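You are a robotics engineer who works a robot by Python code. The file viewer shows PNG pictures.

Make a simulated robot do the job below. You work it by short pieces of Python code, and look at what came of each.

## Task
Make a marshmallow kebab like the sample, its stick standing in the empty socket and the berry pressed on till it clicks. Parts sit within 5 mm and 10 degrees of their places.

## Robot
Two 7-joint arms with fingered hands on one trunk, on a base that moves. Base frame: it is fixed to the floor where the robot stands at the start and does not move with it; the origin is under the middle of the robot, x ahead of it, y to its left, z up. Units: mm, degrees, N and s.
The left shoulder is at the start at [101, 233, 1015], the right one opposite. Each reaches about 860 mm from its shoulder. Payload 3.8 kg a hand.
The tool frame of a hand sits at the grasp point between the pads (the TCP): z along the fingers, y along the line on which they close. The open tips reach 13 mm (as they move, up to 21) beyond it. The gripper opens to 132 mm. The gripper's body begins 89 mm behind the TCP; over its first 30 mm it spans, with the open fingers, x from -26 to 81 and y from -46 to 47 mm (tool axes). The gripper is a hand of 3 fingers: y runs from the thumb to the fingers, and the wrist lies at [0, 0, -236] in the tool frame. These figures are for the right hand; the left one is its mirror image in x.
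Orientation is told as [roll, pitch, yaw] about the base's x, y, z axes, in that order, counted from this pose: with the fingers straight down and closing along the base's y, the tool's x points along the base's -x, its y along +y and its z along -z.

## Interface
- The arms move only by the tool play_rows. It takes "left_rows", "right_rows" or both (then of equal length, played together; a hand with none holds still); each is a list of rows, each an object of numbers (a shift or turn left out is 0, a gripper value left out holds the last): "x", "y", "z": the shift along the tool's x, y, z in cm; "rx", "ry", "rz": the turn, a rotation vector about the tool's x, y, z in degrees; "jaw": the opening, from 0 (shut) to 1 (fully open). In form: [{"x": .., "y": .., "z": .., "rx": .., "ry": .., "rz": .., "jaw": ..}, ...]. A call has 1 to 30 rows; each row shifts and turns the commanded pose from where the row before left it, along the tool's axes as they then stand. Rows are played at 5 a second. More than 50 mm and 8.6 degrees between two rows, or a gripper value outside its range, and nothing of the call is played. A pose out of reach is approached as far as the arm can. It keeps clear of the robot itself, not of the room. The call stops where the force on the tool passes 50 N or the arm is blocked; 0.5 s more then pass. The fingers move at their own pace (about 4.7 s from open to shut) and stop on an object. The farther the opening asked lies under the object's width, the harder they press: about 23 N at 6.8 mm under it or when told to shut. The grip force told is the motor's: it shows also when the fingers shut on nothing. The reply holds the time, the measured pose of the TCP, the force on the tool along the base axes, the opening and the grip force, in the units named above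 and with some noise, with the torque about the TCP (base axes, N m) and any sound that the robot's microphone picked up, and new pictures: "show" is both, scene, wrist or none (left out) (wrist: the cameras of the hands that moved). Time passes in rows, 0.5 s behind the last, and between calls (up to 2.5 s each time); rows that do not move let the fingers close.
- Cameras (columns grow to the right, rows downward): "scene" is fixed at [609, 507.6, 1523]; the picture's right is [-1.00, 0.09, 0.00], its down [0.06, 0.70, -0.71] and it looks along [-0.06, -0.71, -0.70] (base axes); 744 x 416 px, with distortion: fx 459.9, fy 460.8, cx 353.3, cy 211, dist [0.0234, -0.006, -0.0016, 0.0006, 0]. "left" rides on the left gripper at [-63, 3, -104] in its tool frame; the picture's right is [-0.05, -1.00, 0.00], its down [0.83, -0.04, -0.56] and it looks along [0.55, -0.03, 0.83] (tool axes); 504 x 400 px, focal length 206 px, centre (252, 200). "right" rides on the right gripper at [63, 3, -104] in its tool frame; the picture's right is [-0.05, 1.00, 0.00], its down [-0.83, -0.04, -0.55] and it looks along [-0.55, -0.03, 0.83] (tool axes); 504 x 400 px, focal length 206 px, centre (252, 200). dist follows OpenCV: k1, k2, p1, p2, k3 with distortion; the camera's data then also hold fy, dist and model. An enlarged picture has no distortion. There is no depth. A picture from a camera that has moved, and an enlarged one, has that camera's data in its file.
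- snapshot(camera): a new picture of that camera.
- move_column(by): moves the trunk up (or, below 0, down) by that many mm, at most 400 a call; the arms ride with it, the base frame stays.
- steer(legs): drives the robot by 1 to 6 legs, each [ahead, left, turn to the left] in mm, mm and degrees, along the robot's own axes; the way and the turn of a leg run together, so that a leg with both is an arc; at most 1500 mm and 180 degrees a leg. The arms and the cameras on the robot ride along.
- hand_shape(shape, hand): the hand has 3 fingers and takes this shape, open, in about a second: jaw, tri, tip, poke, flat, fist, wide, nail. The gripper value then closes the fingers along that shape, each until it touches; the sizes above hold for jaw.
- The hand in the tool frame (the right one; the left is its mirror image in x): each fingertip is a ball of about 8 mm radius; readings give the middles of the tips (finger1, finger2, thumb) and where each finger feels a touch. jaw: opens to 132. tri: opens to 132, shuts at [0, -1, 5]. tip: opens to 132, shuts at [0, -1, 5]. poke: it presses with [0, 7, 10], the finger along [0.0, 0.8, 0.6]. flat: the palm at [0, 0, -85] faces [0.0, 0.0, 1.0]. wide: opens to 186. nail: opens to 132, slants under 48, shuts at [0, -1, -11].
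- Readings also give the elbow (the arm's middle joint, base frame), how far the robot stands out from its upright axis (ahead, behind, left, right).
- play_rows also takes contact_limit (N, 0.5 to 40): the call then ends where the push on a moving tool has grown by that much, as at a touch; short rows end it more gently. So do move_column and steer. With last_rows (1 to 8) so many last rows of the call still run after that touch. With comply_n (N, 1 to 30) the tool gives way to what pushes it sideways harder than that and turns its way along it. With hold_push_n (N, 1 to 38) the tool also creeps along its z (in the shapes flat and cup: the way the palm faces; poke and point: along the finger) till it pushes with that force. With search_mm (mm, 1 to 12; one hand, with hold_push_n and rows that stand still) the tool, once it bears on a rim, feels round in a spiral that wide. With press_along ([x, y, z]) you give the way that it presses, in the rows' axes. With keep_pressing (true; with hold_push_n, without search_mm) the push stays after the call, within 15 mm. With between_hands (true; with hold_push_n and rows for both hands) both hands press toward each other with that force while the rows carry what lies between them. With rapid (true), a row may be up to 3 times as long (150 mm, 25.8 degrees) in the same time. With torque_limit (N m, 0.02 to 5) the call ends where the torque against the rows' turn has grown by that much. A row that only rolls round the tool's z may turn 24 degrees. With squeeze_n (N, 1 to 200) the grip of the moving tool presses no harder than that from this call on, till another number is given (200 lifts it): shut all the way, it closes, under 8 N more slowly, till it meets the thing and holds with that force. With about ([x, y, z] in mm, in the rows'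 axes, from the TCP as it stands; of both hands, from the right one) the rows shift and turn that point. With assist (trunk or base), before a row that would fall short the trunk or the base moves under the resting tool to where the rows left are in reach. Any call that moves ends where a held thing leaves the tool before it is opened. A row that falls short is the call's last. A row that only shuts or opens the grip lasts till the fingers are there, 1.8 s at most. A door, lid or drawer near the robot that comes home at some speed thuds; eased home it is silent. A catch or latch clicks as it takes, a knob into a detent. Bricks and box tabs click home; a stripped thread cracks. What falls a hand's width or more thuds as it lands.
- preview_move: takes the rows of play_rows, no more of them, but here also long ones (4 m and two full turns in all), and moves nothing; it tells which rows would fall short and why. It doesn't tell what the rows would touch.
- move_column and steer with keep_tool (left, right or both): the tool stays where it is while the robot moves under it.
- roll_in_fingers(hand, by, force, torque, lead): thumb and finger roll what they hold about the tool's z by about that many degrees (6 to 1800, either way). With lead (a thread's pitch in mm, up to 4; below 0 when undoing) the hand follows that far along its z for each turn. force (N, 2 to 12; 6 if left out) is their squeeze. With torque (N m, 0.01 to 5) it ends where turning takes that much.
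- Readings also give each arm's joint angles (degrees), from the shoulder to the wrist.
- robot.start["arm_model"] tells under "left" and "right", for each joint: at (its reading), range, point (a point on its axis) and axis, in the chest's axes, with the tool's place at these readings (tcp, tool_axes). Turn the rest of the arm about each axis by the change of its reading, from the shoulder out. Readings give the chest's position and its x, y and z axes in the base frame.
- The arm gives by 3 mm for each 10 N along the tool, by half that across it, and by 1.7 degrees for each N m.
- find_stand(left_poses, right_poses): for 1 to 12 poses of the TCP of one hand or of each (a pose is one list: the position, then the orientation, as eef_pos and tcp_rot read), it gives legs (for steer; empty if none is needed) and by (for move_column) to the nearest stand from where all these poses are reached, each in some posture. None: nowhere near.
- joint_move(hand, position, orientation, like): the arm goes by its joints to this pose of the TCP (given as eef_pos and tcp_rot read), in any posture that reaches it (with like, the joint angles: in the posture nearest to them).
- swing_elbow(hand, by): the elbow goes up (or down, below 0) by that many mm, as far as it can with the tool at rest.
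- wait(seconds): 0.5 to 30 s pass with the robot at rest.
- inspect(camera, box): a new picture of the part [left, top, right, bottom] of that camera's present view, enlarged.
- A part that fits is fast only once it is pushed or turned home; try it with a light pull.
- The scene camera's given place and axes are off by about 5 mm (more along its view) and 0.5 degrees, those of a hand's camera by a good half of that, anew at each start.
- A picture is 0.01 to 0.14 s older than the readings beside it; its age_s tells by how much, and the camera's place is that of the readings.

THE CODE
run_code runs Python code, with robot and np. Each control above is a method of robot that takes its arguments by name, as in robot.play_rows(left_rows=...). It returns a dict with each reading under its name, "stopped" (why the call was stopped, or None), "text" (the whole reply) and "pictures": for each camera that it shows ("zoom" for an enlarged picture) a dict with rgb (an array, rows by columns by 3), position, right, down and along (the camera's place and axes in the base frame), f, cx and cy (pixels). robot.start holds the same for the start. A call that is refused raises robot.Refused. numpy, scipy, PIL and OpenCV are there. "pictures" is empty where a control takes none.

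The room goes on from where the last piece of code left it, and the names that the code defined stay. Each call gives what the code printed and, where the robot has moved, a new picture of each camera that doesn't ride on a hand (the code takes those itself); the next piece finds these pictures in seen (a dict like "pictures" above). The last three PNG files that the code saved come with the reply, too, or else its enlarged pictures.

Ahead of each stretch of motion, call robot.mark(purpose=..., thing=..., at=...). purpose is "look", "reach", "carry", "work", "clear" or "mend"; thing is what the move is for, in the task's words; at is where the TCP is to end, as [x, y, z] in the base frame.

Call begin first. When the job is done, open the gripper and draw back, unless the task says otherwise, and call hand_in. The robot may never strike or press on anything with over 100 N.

Request:
begin()

```text
The code runs in /workdir/runs/start0.
clock: 0.0
left_eef_pos: [433.8, 70.7, 1017.4]
left_tcp_rot: [0.0, -0.1, -0.1]
left_ft_force: [-0.2, 0.4, -0.2]
left_moment: [0.02, 0.0, 0.0]
left_gripper_width: 131.8
left_grasp_force: 0.1
left_shape: jaw
left_fingertips: [[-12.2, 74.0, 4.9], [12.1, 73.5, 5.2], [-0.3, -74.6, 4.3]]
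left_joint angles: [132.8, 52.4, -52.9, 100.9, -66.7, 115.2, -3.1]
left_elbow: [392.4, 334.1, 1117.3]
right_eef_pos: [334.4, -286.2, 1140.0]
right_tcp_rot: [0.0, -0.2, 0.0]
right_ft_force: [-0.4, 0.1, -0.6]
right_moment: [0.02, 0.02, 0.01]
right_gripper_width: 131.8
right_grasp_force: 0.0
right_shape: jaw
right_fingertips: [[12.5, 73.6, 4.5], [-12.2, 73.6, 4.9], [0.1, -74.3, 3.9]]
right_joint angles: [44.2, 143.7, 24.6, 95.8, -31.1, 109.9, 126.3]
right_elbow: [107.8, -433.4, 1248.7]
trunk travel left (down, up): [-304.0, 177.0]
robot x, y, heading: [-1.1, 4.4, -0.0]
stands out: [521.0, 289.0, 402.0, 514.0]
chest position: [54.1, 0.2, 1005.7]
chest axes: [[0.8455, 0.0, -0.5339], [0.0, 1.0, 0.0], [0.5339, 0.0, 0.8455]]
at 0 s; pictures: scene
```

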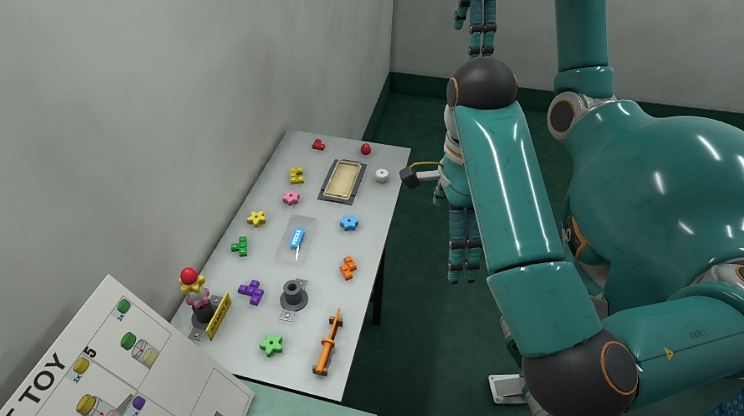

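```python
from PIL import Image
print(robot.start.keys())
print(robot.start['arm_model'])
def save(p,name,scale=1):
    im=Image.fromarray(p['rgb'])
    if scale!=1: im=im.resize((int(im.width*scale),int(im.height*scale)),Image.LANCZOS)
    im.save(name)
Z={}
for n,b in dict(a=[160,250,260,350],b=[245,270,365,390],c=[270,125,410,225]).items():
    r=robot.inspect(camera='scene',box=b)
    p=r['pictures']['zoom']; Z[n]=p
    print(p['rgb'].shape,{k:v for k,v in p.items() if k!='rgb'})
    save(p,f'z{n}.png')
```

```text
dict_keys(['stopped', 'text', 'clock', 'left_eef_pos', 'left_tcp_rot', 'left_ft_force', 'left_moment', 'left_gripper_width', 'left_grasp_force', 'left_shape', 'left_fingertips', 'left_joint angles', 'left_elbow', 'right_eef_pos', 'right_tcp_rot', 'right_ft_force', 'right_moment', 'right_gripper_width', 'right_grasp_force', 'right_shape', 'right_fingertips', 'right_joint angles', 'right_elbow', 'trunk travel left (down, up)', 'robot x, y, heading', 'stands out', 'chest position', 'chest axes', 'pictures', 'arm_model'])
{'left': {'at': [132.83, 52.35, -52.9, 100.93, -66.67, 115.16, -3.14], 'range': [[-66.0, 170.0], [-23.0, 147.0], [-147.0, 147.0], [2.0, 144.0], [-164.0, 164.0], [-115.0, 115.0], [-172.0, 172.0]], 'point': [[20.0, 173.9, 0.0], [35.0, 232.8, 32.7], [93.0, 270.1, 100.5], [226.1, 332.2, 274.4], [225.4, 252.6, 334.5], [187.9, 69.7, 412.5], [217.3, 69.7, 366.0]], 'axis': [[0.0, -0.9553, -0.2955], [-0.6798, -0.2167, 0.7007], [-0.5996, -0.3859, -0.7011], [0.797, -0.3681, -0.479], [0.1856, 0.9038, -0.3857], [0.8434, 0.0549, 0.5344], [-0.5352, -0.0001, 0.8447]], 'slides': [False, False, False, False, False, False, False], 'tcp': [314.4, 69.7, 212.9], 'tool_axes': [[-0.8447, -0.0002, -0.5352], [-0.0002, 1.0, 0.0], [0.5352, 0.0001, -0.8447]]}, 'right':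 {'at': [44.22, 143.72, 24.56, 95.78, -31.1, 109.9, 126.3], 'range': [[-66.0, 170.0], [-23.0, 147.0], [-147.0, 147.0], [2.0, 144.0], [-164.0, 164.0], [-115.0, 115.0], [-172.0, 172.0]], 'point': [[20.0, -173.9, 0.0], [34.2, -241.2, 5.5], [-5.9, -303.3, 67.9], [-87.2, -433.4, 236.0], [-54.5, -397.8, 323.2], [38.3, -285.2, 463.4], [67.7, -285.2, 416.9]], 'axis': [[0.0, -0.9553, 0.2955], [-0.7166, -0.2061, -0.6663], [-0.4151, -0.6416, 0.645], [-0.8076, 0.5863, 0.0634], [0.4585, 0.5566, 0.6928], [-0.5, 0.806, -0.3167], [0.5347, -0.0004, -0.845]], 'slides': [False, False, False, False, False, False, False], 'tcp': [164.6, -285.3, 263.7], 'tool_axes': [[-0.845, 0.0003, -0.5347], [0.0004, 1.0, -0.0002], [0.5347, -0.0004, -0.845]]}}
(417, 744, 3) {'position': array([ 609. ,  507.6, 1523. ]), 'right': array([-0.9959,  0.0906,  0.    ]), 'down': array([ 0.0635,  0.6975, -0.7137]), 'along': array([-0.0647, -0.7108, -0.7004]), 'f': 1924.9, 'cx': 970.1, 'cy': -163.1, 'age_s': 0.066}
(417, 744, 3) {'position': array([ 609. ,  507.6, 1523. ]), 'right': array([-0.9959,  0.0906,  0.    ]), 'down': array([ 0.0635,  0.6975, -0.7137]), 'along': array([-0.0647, -0.7108, -0.7004]), 'f': 1604.6, 'cx': 540.3, 'cy': -205.7, 'age_s': 0.066}
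(417, 744, 3) {'position': array([ 609. ,  507.6, 1523. ]), 'right': array([-0.9959,  0.0906,  0.    ]), 'down': array([ 0.0635,  0.6975, -0.7137]), 'along': array([-0.0647, -0.7108, -0.7004]), 'f': 1924.9, 'cx': 427.7, 'cy': 358.4, 'age_s': 0.066}
at 0 s; pictures: za.png, zb.png, zc.png
```

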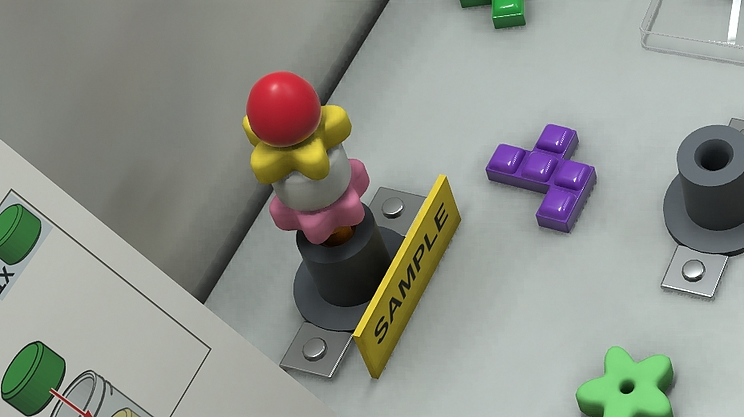

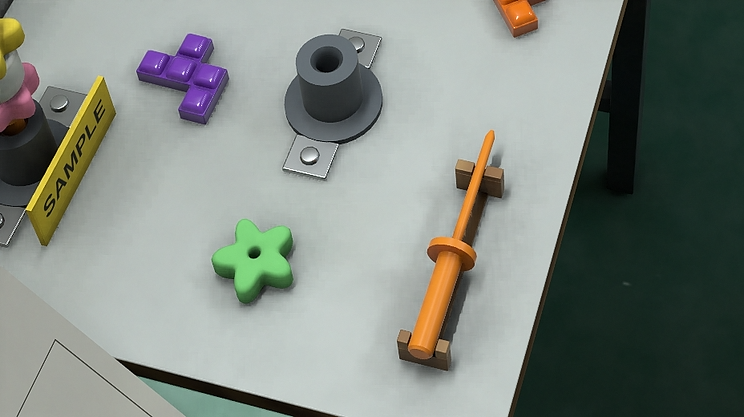

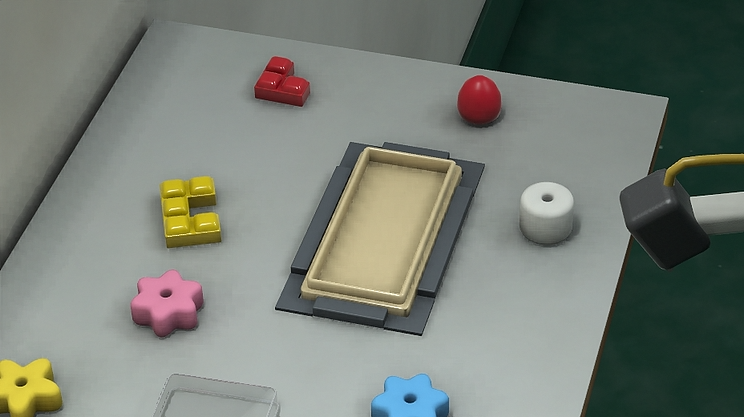

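```python
for c in ['left','right']:
    r=robot.snapshot(camera=c); p=r['pictures'][c]; Z[c+'0']=p
    print({k:v for k,v in p.items() if k!='rgb'})
    save(p,f'{c}.png',2)
r=robot.inspect(camera='scene',box=[165,260,235,335]);p=r['pictures']['zoom'];Z['s']=p; save(p,'s.png',2)
print({k:v for k,v in p.items() if k!='rgb'})
```

```text
{'position': array([ 496.5,   73.7, 1121. ]), 'right': array([ 0.0531, -0.9985, -0.    ]), 'down': array([-0.8316, -0.0443,  0.5535]), 'along': array([-0.5528, -0.0294, -0.8329]), 'f': 205.7, 'cx': 252.0, 'cy': 200.0, 'age_s': 0.021}
{'position': array([ 271.5, -282.4, 1243.4]), 'right': array([ 0.0509,  0.9987, -0.0015]), 'down': array([ 0.83  , -0.0414,  0.5563]), 'along': array([ 0.5555, -0.0296, -0.831 ]), 'f': 205.7, 'cx': 252.0, 'cy': 200.0, 'age_s': 0.03}
{'position': array([ 609. ,  507.6, 1523. ]), 'right': array([-0.9959,  0.0906,  0.    ]), 'down': array([ 0.0635,  0.6975, -0.7137]), 'along': array([-0.0647, -0.7108, -0.7004]), 'f': 2566.6, 'cx': 1225.3, 'cy': -272.9, 'age_s': 0.066}
at 0 s; pictures: left.png, right.png, s.png
```

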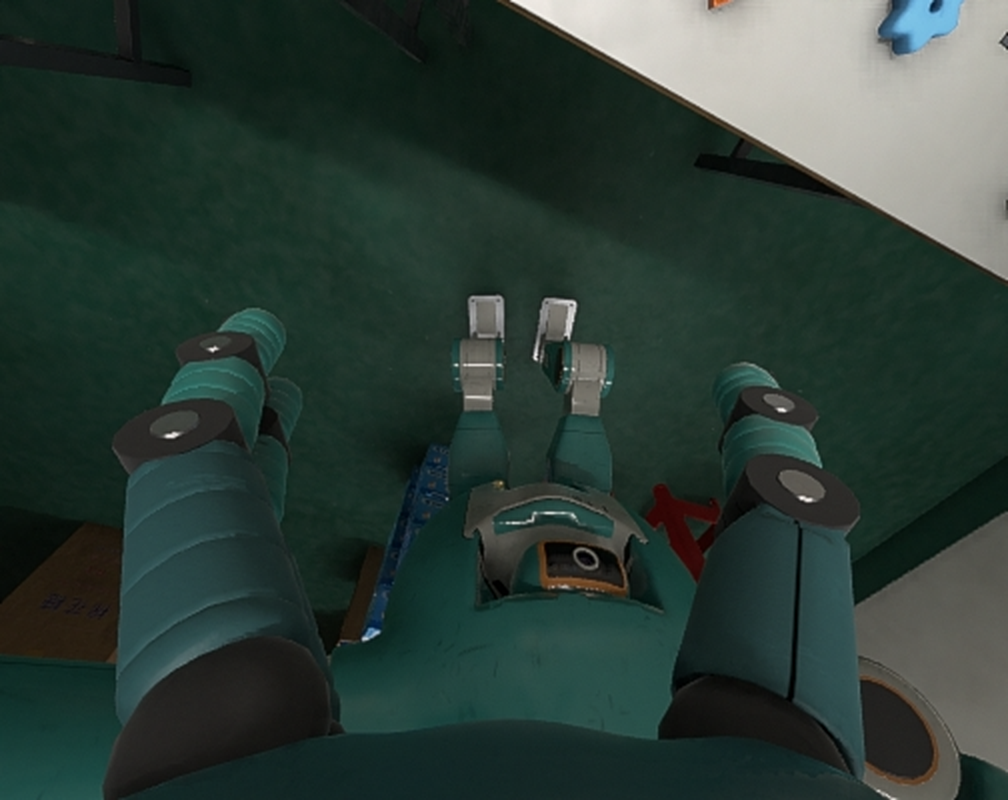

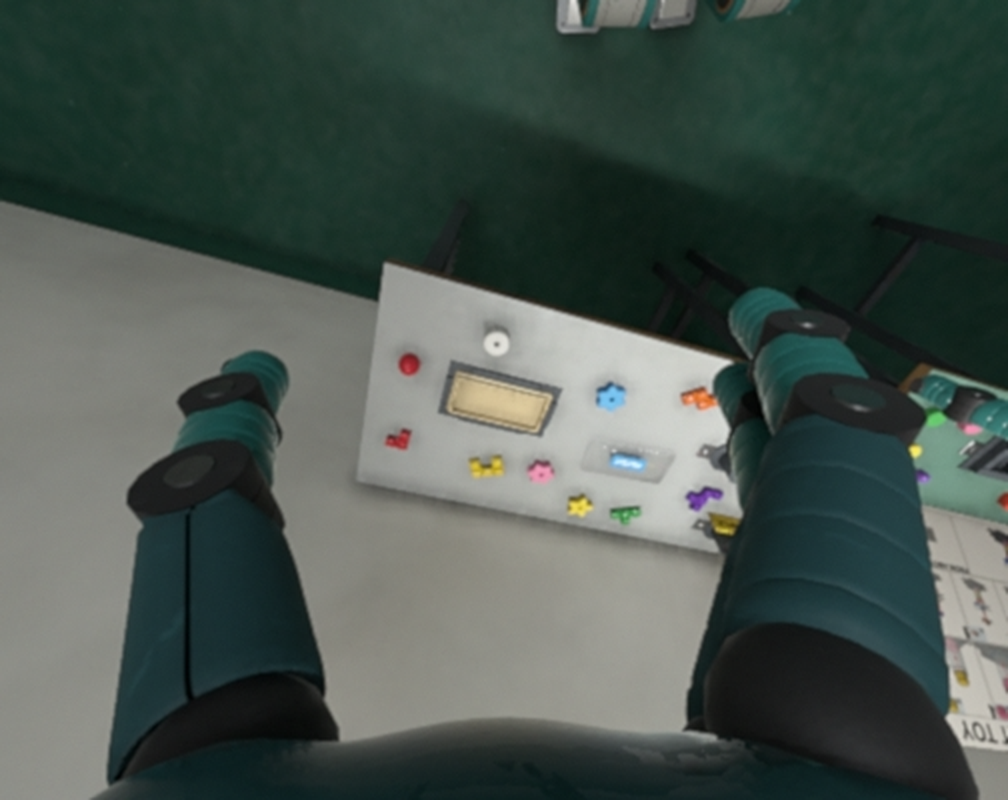

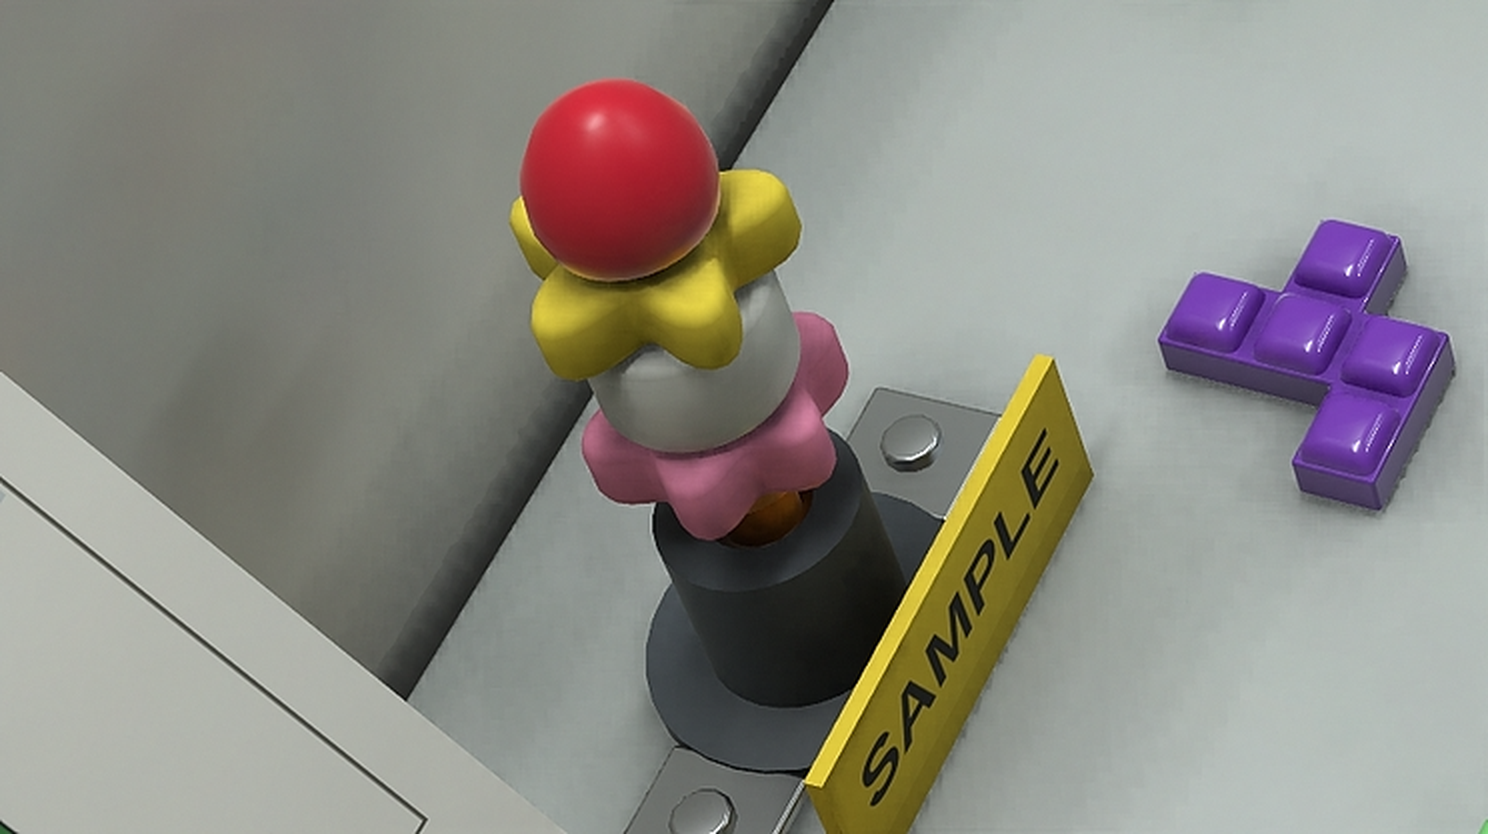

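```python
def zoom(cam,box,name,scale=1):
    r=robot.inspect(camera=cam,box=[int(b) for b in box]);p=r['pictures']['zoom'];Z[name]=p; save(p,name+'.png',scale)
    print(name,p['rgb'].shape,p['f'],p['cx'],p['cy'])
    return p
zoom('right',[175,125,295,255],'r1',2)
zoom('right',[255,175,385,285],'r2',2)
zoom('scene',[225,180,375,265],'zd',2)
```

```text
r1 (400, 504, 3) 632.9 304.3 230.8
r2 (400, 504, 3) 748.0 4.7 90.9
zd (417, 744, 3) 2260.6 633.5 151.9
at 0 s; pictures: r1.png, r2.png, zd.png
```

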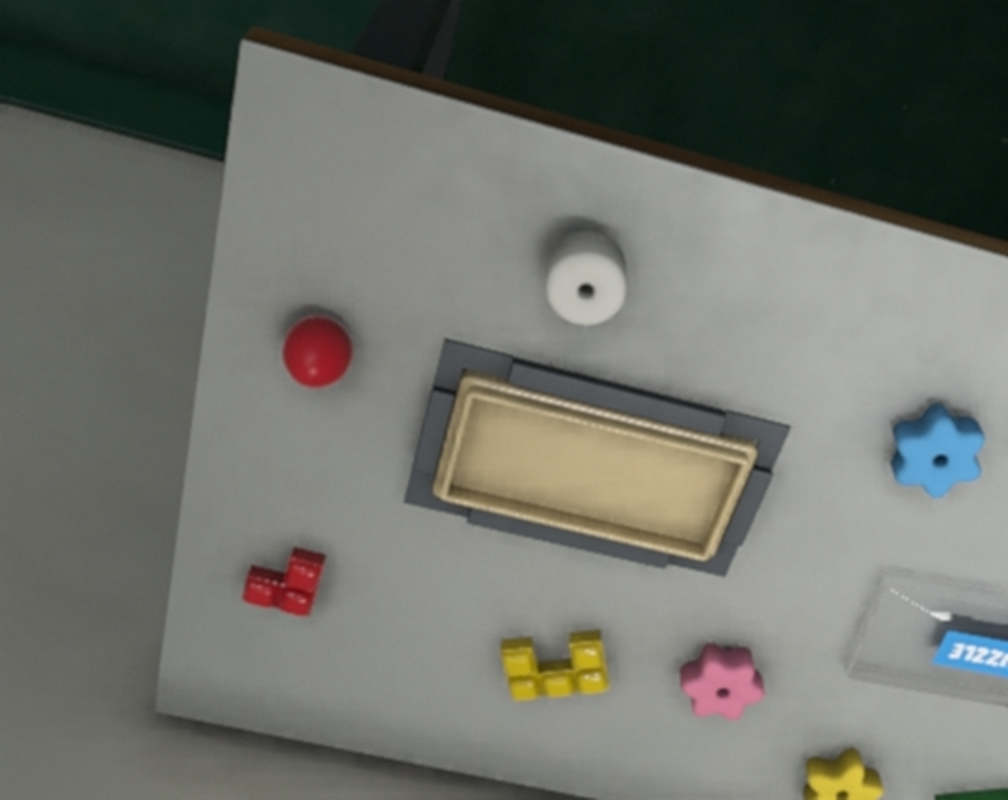

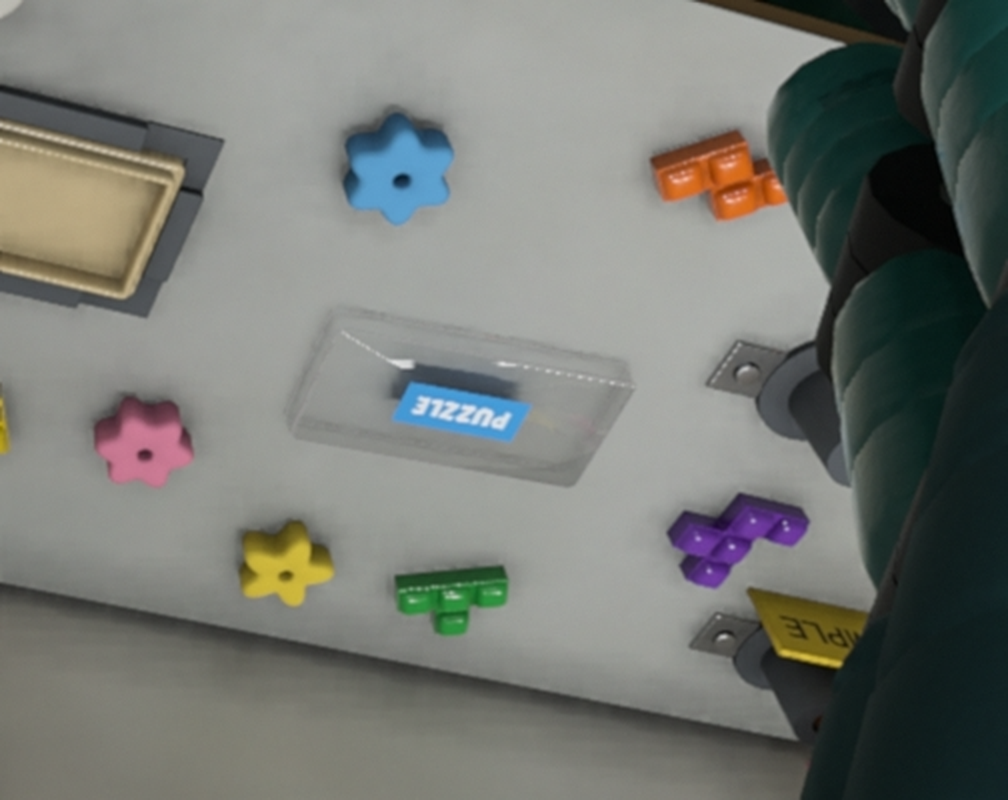

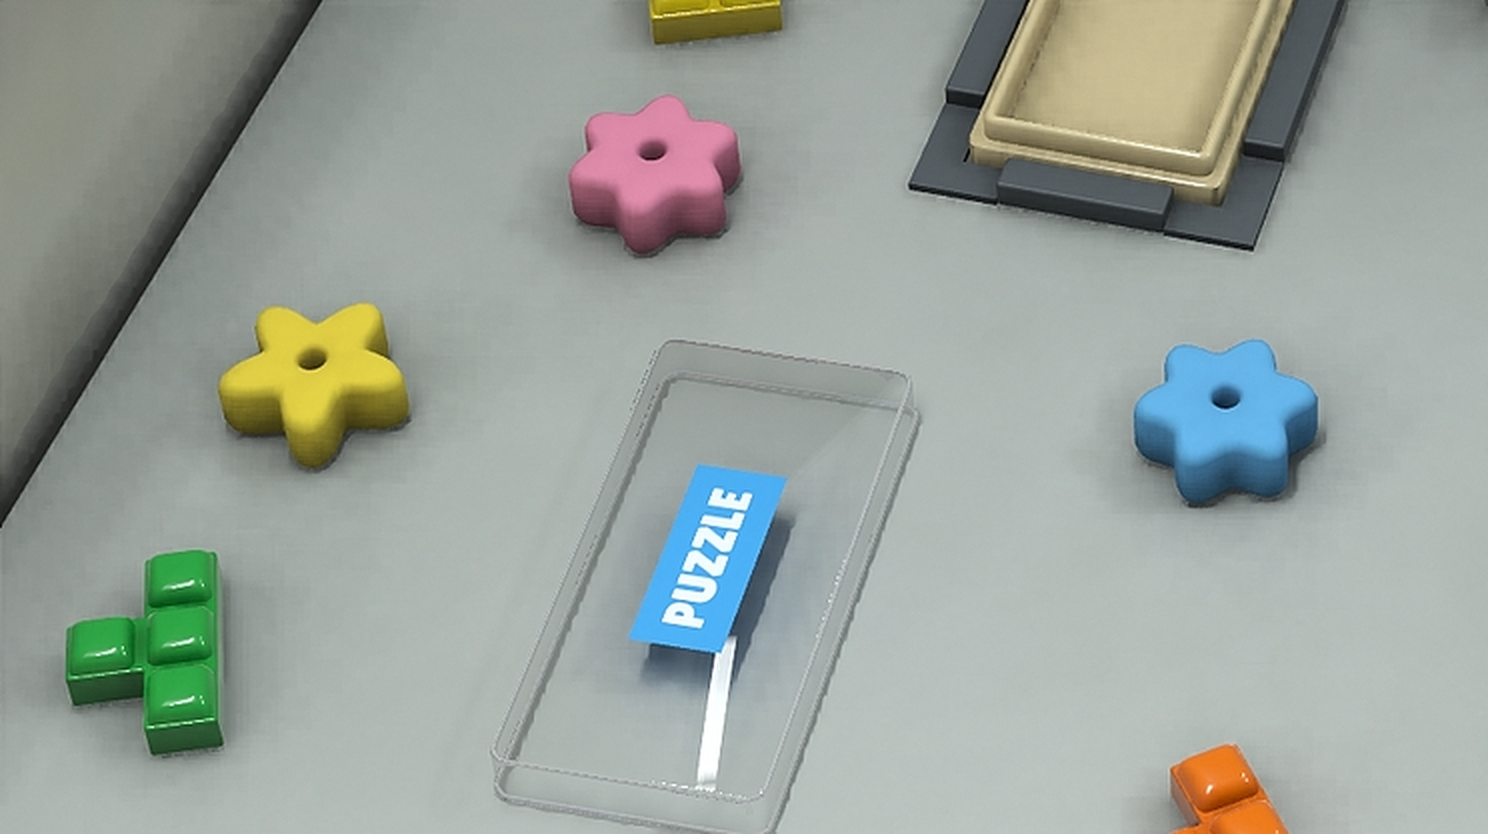

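```python
np.set_printoptions(precision=1,suppress=True,linewidth=150)
def ray(p,u,v,s=1):
    if s!=1: u=(u+0.5)/s-0.5; v=(v+0.5)/s-0.5
    d=np.array(p['along'])+np.array(p['right'])*(u-p['cx'])/p['f']+np.array(p['down'])*(v-p['cy'])/p['f']
    return np.array(p['position'],float),d/np.linalg.norm(d)
def tri(*rs):
    A=np.zeros((3,3));b=np.zeros(3)
    for o,d in rs:
        M=np.eye(3)-np.outer(d,d);A+=M;b+=M@o
    x=np.linalg.solve(A,b)
    return x,[round(float(np.linalg.norm(np.cross(x-o,d))),1) for o,d in rs]
def onz(r,z):
    o,d=r; return o+d*(z-o[2])/d[2]
def proj(p,X,s=1):
    X=np.array(X,float)-p['position']; w=X@p['along']
    u=p['cx']+p['f']*(X@p['right'])/w; v=p['cy']+p['f']*(X@p['down'])/w
    return np.stack([(u+.5)*s-.5,(v+.5)*s-.5],-1)
print('white',tri(ray(Z['c'],547.5,197.5),ray(Z['r1'],586,290,2)))
print('berry',tri(ray(Z['c'],479,101),ray(Z['r1'],317,351,2)))
print('pink',tri(ray(Z['zd'],652,149,2),ray(Z['r2'],145,455,2)))
print('yellow',tri(ray(Z['zd'],312,357,2),ray(Z['r2'],286,576,2)))
print('blue',tri(ray(Z['zd'],1225,396,2),ray(Z['r2'],402,180,2)))
print('corner near',tri(ray(Z['c'],668,97),ray(Z['r1'],242,41,2)))
print('corner far',tri(ray(Z['c'],154,19),ray(Z['r1'],157,711,2)))
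print('bolt',tri(ray(Z['b'],357,44),ray(Z['r2'],747,372,2)))
print('bolt s',tri(ray(Z['s'],910,440,2),ray(Z['r2'],722,637,2)))
print('tray c',tri(ray(Z['zd'],1254,246,2),ray(Z['r2'],223,140,2)))
print('tray c',tri(ray(Z['zd'],909,186,2),ray(Z['r2'],146,317,2)))
```

```text
white (array([ 468. , -301.7,  842.8]), [1.3, 1.3])
berry (array([ 493.7, -403.6,  833.1]), [2.5, 2.5])
pink (array([ 677.2, -253.8,  831.1]), [3.0, 3.0])
yellow (array([ 750.2, -196.3,  828.5]), [3.1, 3.1])
blue (array([ 555.4, -167.5,  829.6]), [1.6, 1.6])
corner near (array([ 380.6, -408. ,  826.8]), [0.6, 0.6])
corner far (array([ 686.2, -516.8,  822.7]), [4.9, 4.9])
bolt (array([659.1, -25.5, 815.2]), [1.6, 1.6])
bolt s (array([815.3,  -1.7, 813.5]), [2.9, 2.9])
tray c (array([ 544.1, -225.8,  817.7]), [1.5, 1.5])
tray c (array([ 620.4, -252. ,  817.4]), [2.3, 2.3])
at 0 s; pictures: none, as the robot has not moved
```

```python
zoom('scene',[295,305,365,380],'st',2)
zoom('scene',[260,268,330,328],'so',2)
zoom('scene',[345,135,405,190],'be',2)
```

```text
st (417, 744, 3) 2569.4 502.2 -524.3
so (417, 744, 3) 3204.7 778.1 -396.6
be (417, 744, 3) 3503.1 206.7 576.6
at 0 s; pictures: st.png, so.png, be.png
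```

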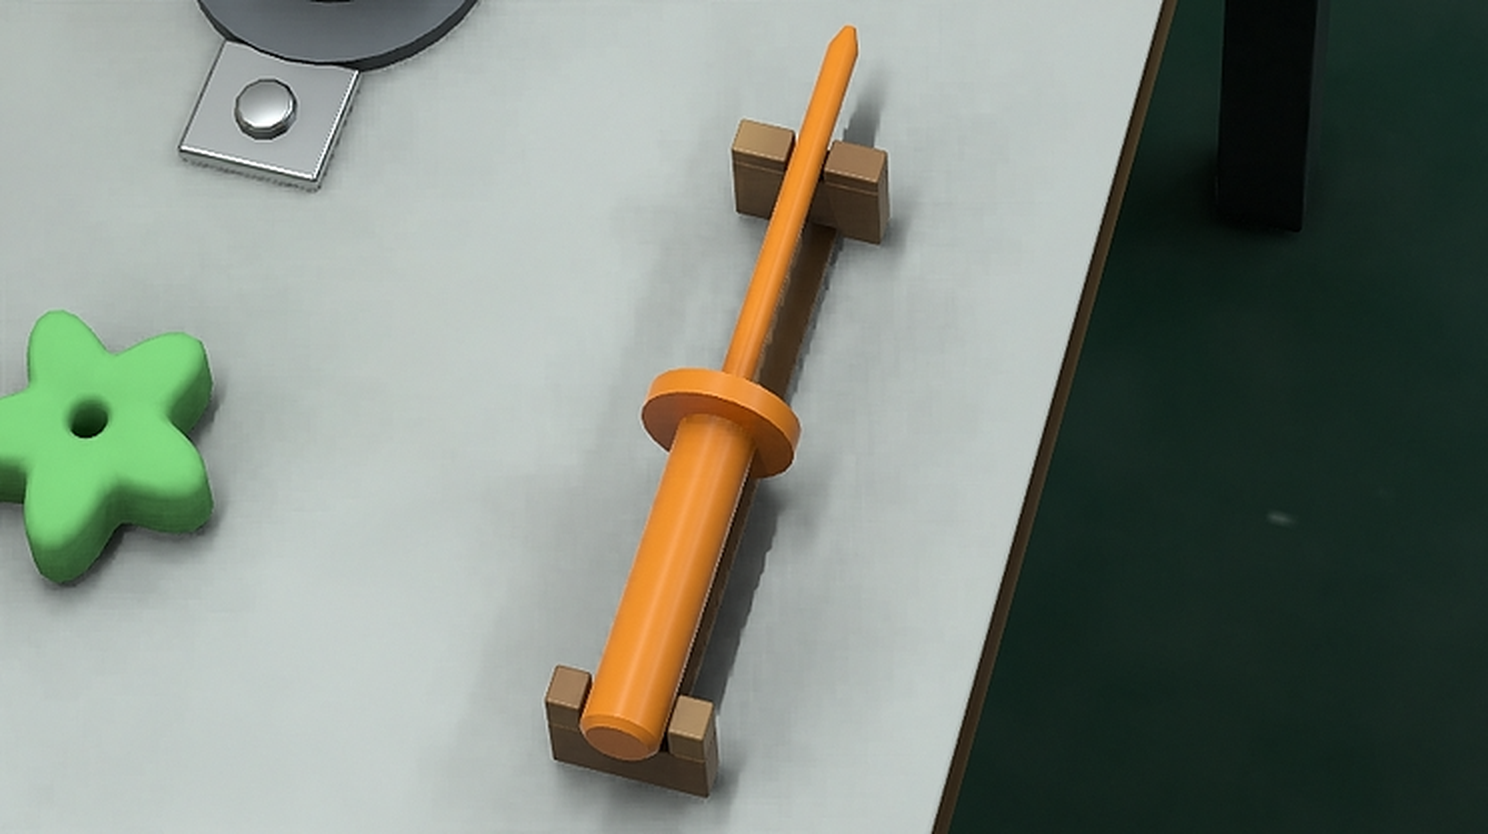

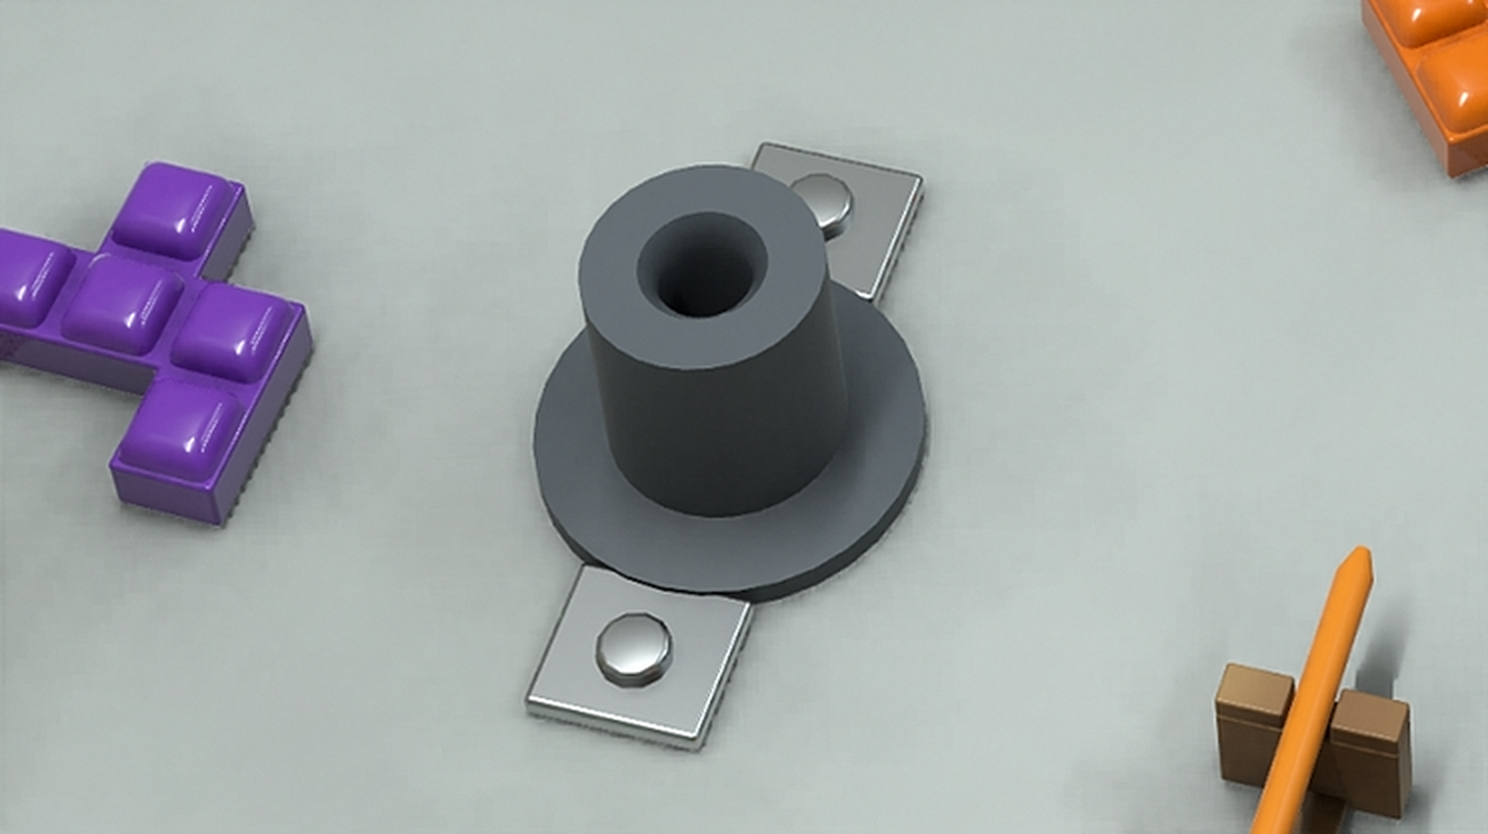

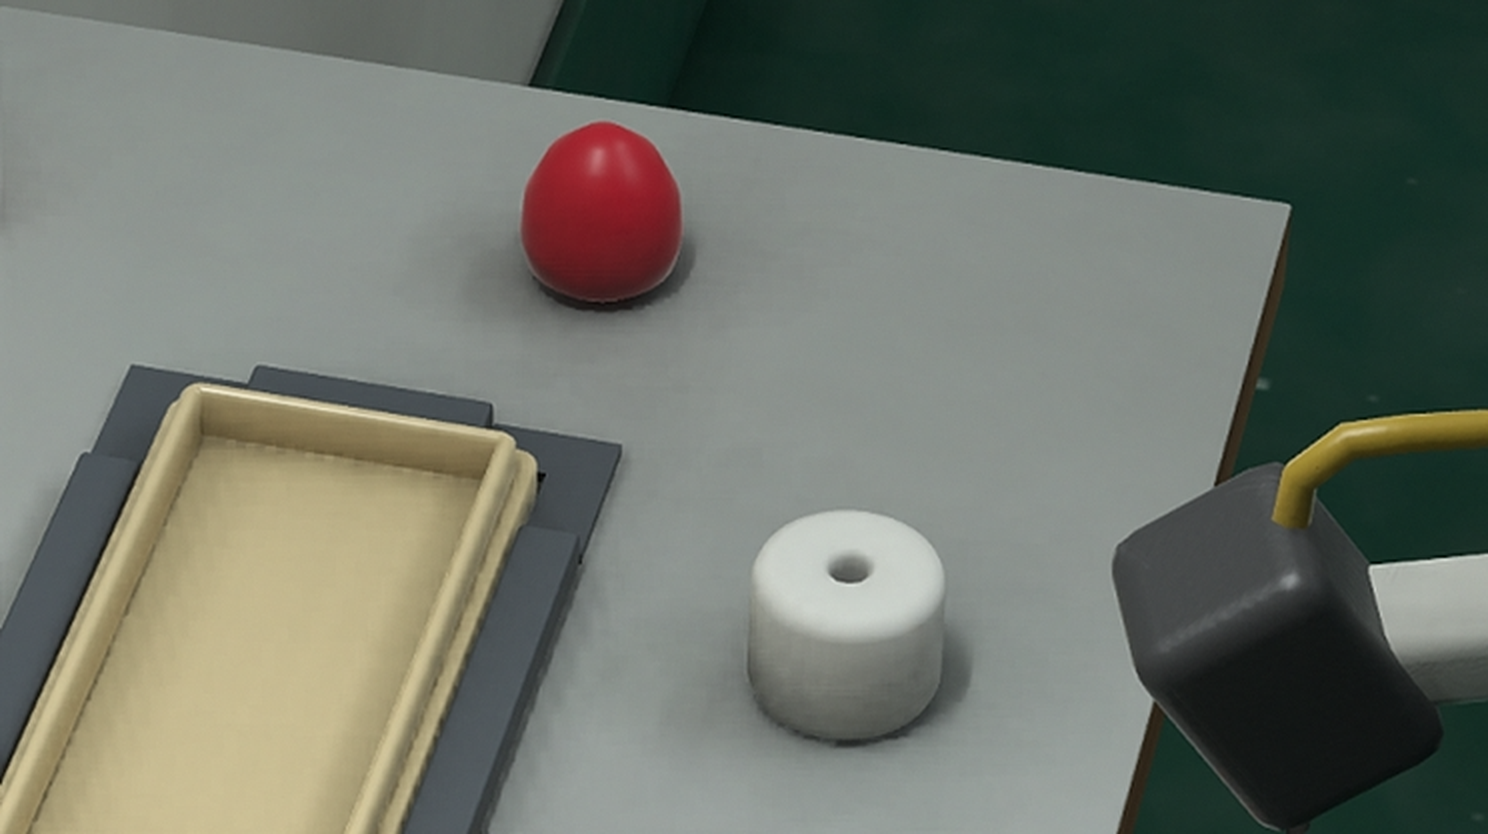

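```python
zt=812
S=Z['st']
def height(p,ub,vb,ut,vt,s,z0=None):
    b=onz(ray(p,ub,vb,s),zt if z0 is None else z0)
    x,e=tri((b,np.array([0,0,1.])),ray(p,ut,vt,s)); return b,x,e
print('rest handle',height(S,708,797,707,735,2), onz(ray(S,553,757,2),zt))
print('rest tip',height(S,882,244,881,181,2), onz(ray(S,737,211,2),zt))
for z in (828,831,834):
    h=onz(ray(S,619,741,2),z); t=onz(ray(S,849,27,2),z); c=onz(ray(S,718,433,2),z)
    print(z,h,c,t,np.linalg.norm(h-c),np.linalg.norm(t-c),np.degrees(np.arctan2(*(h-t)[1::-1])))
print('rest mid', onz(ray(S,630,777,2),zt),onz(ray(S,809,227,2),zt))
print('edge',onz(ray(S,1163,0,2),zt),onz(ray(S,931,833,2),zt),onz(ray(Z['be'],1290,206,2),zt))
O=Z['so']
b=onz(ray(O,729,432,2),zt+5);print('socket base',b,tri((b,np.array([0,0,1.])),ray(O,703,265,2)))
print('bolts',onz(ray(O,634,646,2),zt+5),onz(ray(O,820,201,2),zt+5))
def size(p,X,px,s): return px/s/p['f']*((np.array(X)-p['position'])@p['along'])
print('socket od',size(O,b+[0,0,40],249,2),'chamfer',size(O,b+[0,0,40],130,2),'hole',size(O,b+[0,0,36],98,2))
print('handle',size(S,h,86,2),'collar',size(S,c,160,2),'shaft',size(S,c,32,2))
print('white',size(Z['be'],[468,-302,840],194,2),size(Z['be'],[468,-302,840],44,2),'berry',size(Z['be'],[494,-404,833],161,2))
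print('pink',size(Z['zd'],[677,-254,830],172,2),'yellow',size(Z['zd'],[750,-196,830],186,2))
sb=(onz(ray(Z['a'],393,206),zt+5)+onz(ray(Z['a'],315,348),zt+5))/2;print('sample',sb)
for n,uv in dict(berry=(620,180),socktop=(757,503)).items(): print(n,tri((sb,np.array([0,0,1.])),ray(Z['s'],*uv,2)))
zoom('scene',[400,150,520,300],'lh',2)
zoom('left',[340,0,504,60],'l1',2)
zoom('scene',[150,300,420,416],'t2',2)
```

```text
rest handle (array([620.6, 161.6, 812. ]), array([620.3, 161.6, 830.9]), [0.3, 0.3]) [642.8 153.4 812. ]
rest tip (array([588.9,  73.2, 812. ]), array([588.8,  73.2, 830.1]), [0.1, 0.1]) [611.3  65.2 812. ]
828 [632.6 159.9 828. ] [616.1 112.7 828. ] [591.7  43.3 828. ] 49.95487107289924 73.55384541142848 70.65030593909017
831 [632.5 161.4 831. ] [616.  114.4 831. ] [591.7  45.3 831. ] 49.739238535893826 73.2363467981418 70.65030593909017
834 [632.4 162.9 834. ] [616.  116.1 834. ] [591.8  47.3 834. ] 49.523605998888605 72.918848184855 70.65030593909019
rest mid [631.7 157.5 812. ] [600.1  69.1 812. ]
edge [539.8  32.1 812. ] [588.9 169.9 812. ] [ 376.1 -427.1  812. ]
socket base [673.2  10.5 817. ] (array([673.2,  10.5, 853.7]), [0.0, 0.0])
bolts [685.2  42.2 817. ] [660.9 -26.1 817. ]
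socket od 31.688531751510734 chamfer 16.54421336424255 hole 12.514628196811978
handle 12.151625624083247 collar 23.675007516265783 shaft 4.735001503253157
white 29.433096189089664 6.675547589278068 berry 26.16650489280923
pink 38.89222670087588 yellow 40.16753266389454
sample [828.2  32.1 817. ]
berry (array([828.9,  32.5, 932.8]), [0.8, 0.8])
socktop (array([828.6,  32.3, 851. ]), [0.4, 0.4])
lh (417, 744, 3) 1281.2 75.6 169.4
l1 (400, 504, 3) 632.1 -270.4 614.6
t2 (417, 744, 3) 1271.3 559.8 -183.8
at 0 s; pictures: lh.png, l1.png, t2.png
```

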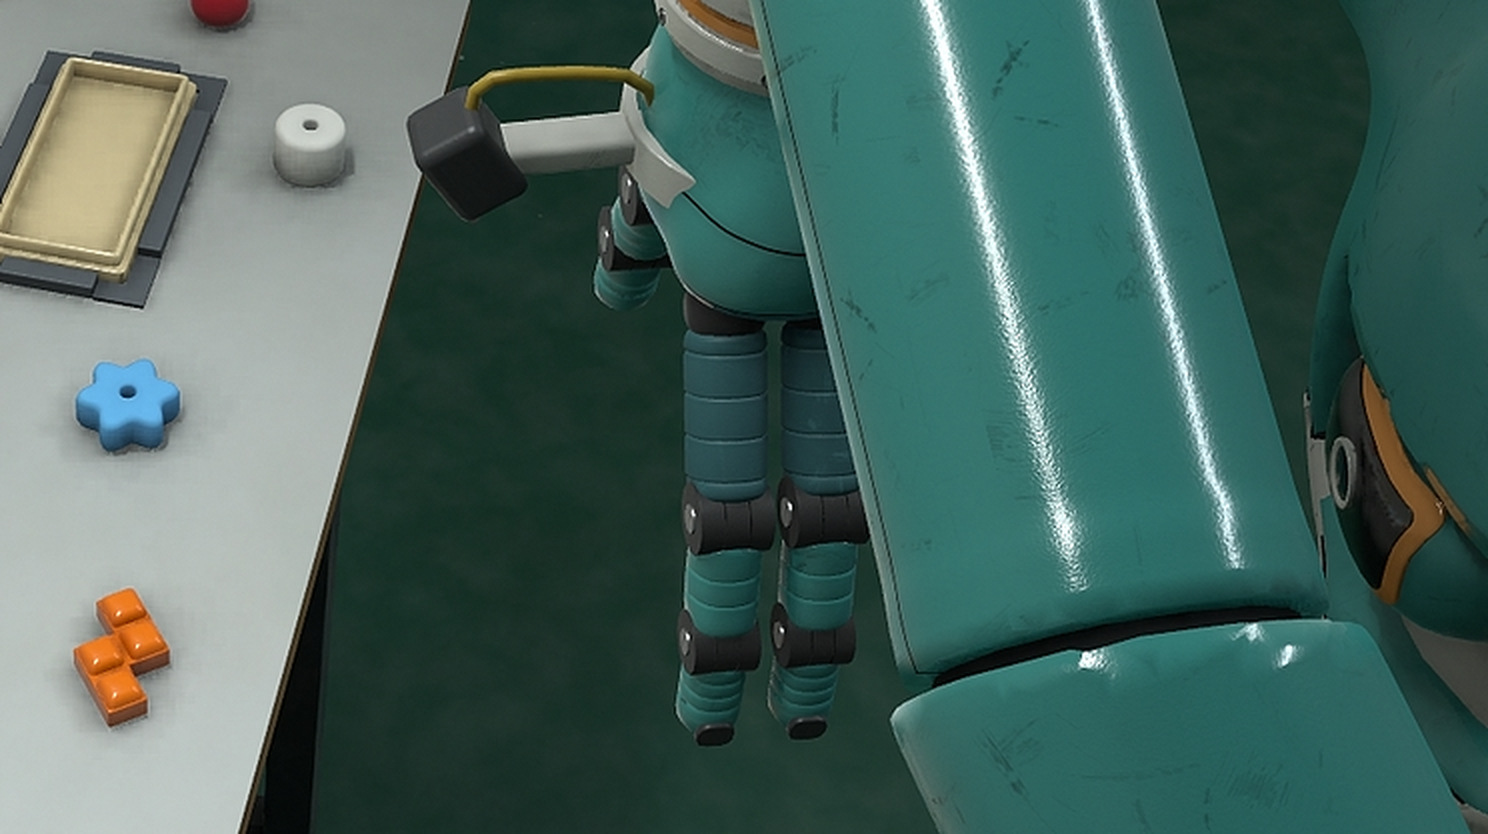

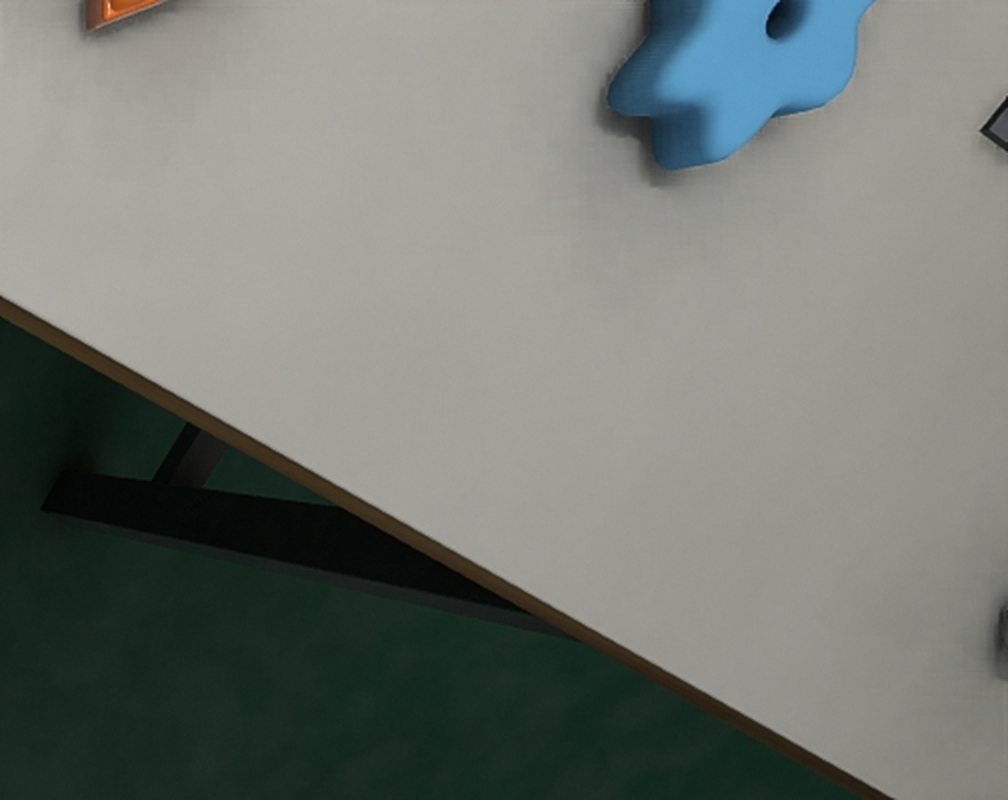

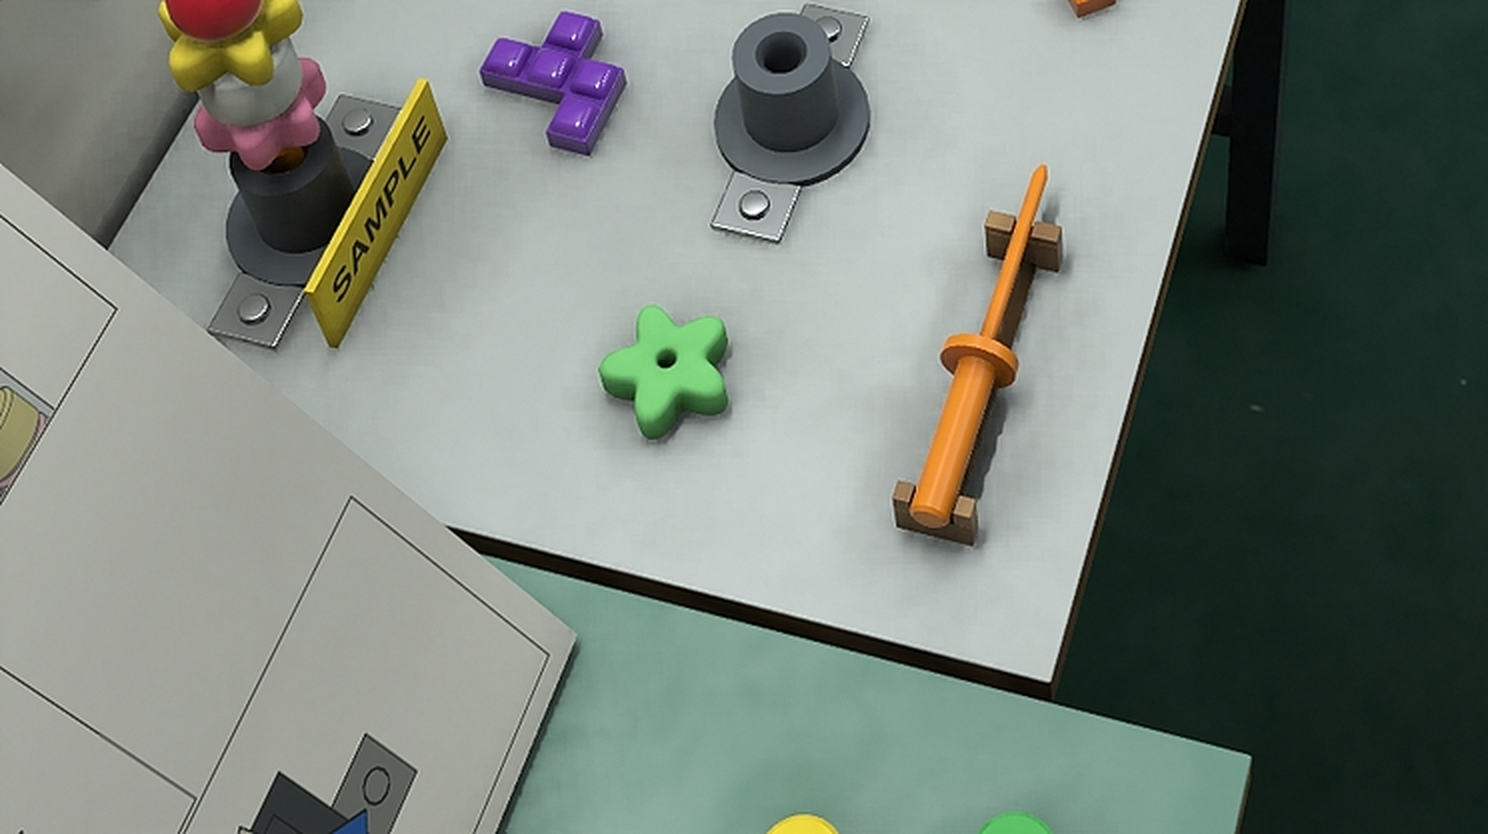

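```python
from scipy.spatial.transform import Rotation as Rot
from scipy.optimize import least_squares, minimize
import cv2
R0=np.diag([-1.,1,-1])
def R_of(rpy): return Rot.from_euler('xyz',rpy,degrees=True).as_matrix()@R0
def rpy_of(R): return Rot.from_matrix(R@R0.T).as_euler('xyz',degrees=True)
def Rz(a): return Rot.from_euler('z',a,degrees=True).as_matrix()
def Rax(ax,a): return Rot.from_rotvec(np.array(ax,float)/np.linalg.norm(ax)*np.radians(a)).as_matrix()
TA=-19.5
e1=Rz(TA)[:,0];e2=Rz(TA)[:,1];ez=np.array([0,0,1.])
def T(x): return Rz(TA).T@np.array(x,float)
print('blue',tri(ray(Z['zd'],1225,396,2),ray(Z['r2'],402,180,2),ray(Z['l1'],788,17,2)), tri(ray(Z['r2'],402,180,2),ray(Z['l1'],788,17,2)))
print('tray',tri(ray(Z['zd'],1254,246,2),ray(Z['r2'],223,140,2),ray(Z['l1'],984,128,2)))
print('tab2 corner',tri(ray(Z['t2'],1251,756,2),ray(Z['right0'],918,365,2)))
for z in (780,812,850): print(z,'board',T(onz(ray(Z['t2'],577,633,2),z)),'t2 corner',T(onz(ray(Z['t2'],1251,756,2),z)))
print('t corner',T(onz(ray(Z['t2'],1052,682,2),812)),'far edge',T(onz(ray(Z['zd'],322,0,2),812)))
for n,x in dict(stick=[622,131,828],sock=[673,10,854],pink=[677,-254,826],yellow=[750,-196,826],white=[468,-302,836],berry=[494,-404,824],sample=[828,32,900]).items(): print(n,T(x))
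def angs(p,z,c,pts,s,n):
    c=onz(ray(p,*c,s),z) if len(c)==2 else np.array(c)
    out=[]
    for q in pts:
        d=onz(ray(p,*q,s),z)-c; out.append((round(np.degrees(np.arctan2(d[1],d[0]))%(360/n),1),round(np.hypot(*d[:2]),1)))
    return out
print(angs(Z['zd'],825,(312,357),[(270,308),(371,305),(403,379),(311,428),(222,384)],2,5))
print(angs(Z['zd'],825,(652,149),[(669,96),(737,135),(720,194),(640,213),(571,176),(594,116)],2,6))
zoom('right',[424,165,504,385],'r3',2)
```

```text
blue (array([ 559.4, -163.3,  823.6]), [8.7, 2.1, 9.6]) (array([ 565.3, -161.8,  811.6]), [0.6, 0.6])
tray (array([ 548.9, -222.5,  809.5]), [9.9, 1.8, 10.8])
tab2 corner (array([546.1, 220.4, 790.8]), [0.5, 0.5])
780 board [643.3 400.1 780. ] t2 corner [441.2 385.8 780. ]
812 board [633.1 412.3 812. ] t2 corner [439.6 398.6 812. ]
850 board [620.9 426.7 850. ] t2 corner [437.8 413.7 850. ]
t corner [498.2 392.4 812. ] far edge [830.3 -65.5 812. ]
stick [542.6 331.1 828. ]
sock [631.1 234.1 854. ]
pink [723.  -13.4 826. ]
yellow [772.4  65.6 826. ]
white [ 542.  -128.5  836. ]
berry [ 600.5 -215.9  824. ]
sample [769.8 306.6 900. ]
[(np.float64(14.0), np.float64(19.1)), (np.float64(15.6), np.float64(19.3)), (np.float64(12.8), np.float64(21.8)), (np.float64(20.8), np.float64(21.7)), (np.float64(19.1), np.float64(20.0))]
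[(np.float64(18.0), np.float64(18.3)), (np.float64(8.8), np.float64(19.6)), (np.float64(13.0), np.float64(22.6)), (np.float64(23.1), np.float64(21.3)), (np.float64(22.2), np.float64(19.7)), (np.float64(16.9), np.float64(18.3))]
r3 (400, 504, 3) 374.0 45.8 63.6
at 0 s; pictures: r3.png
```

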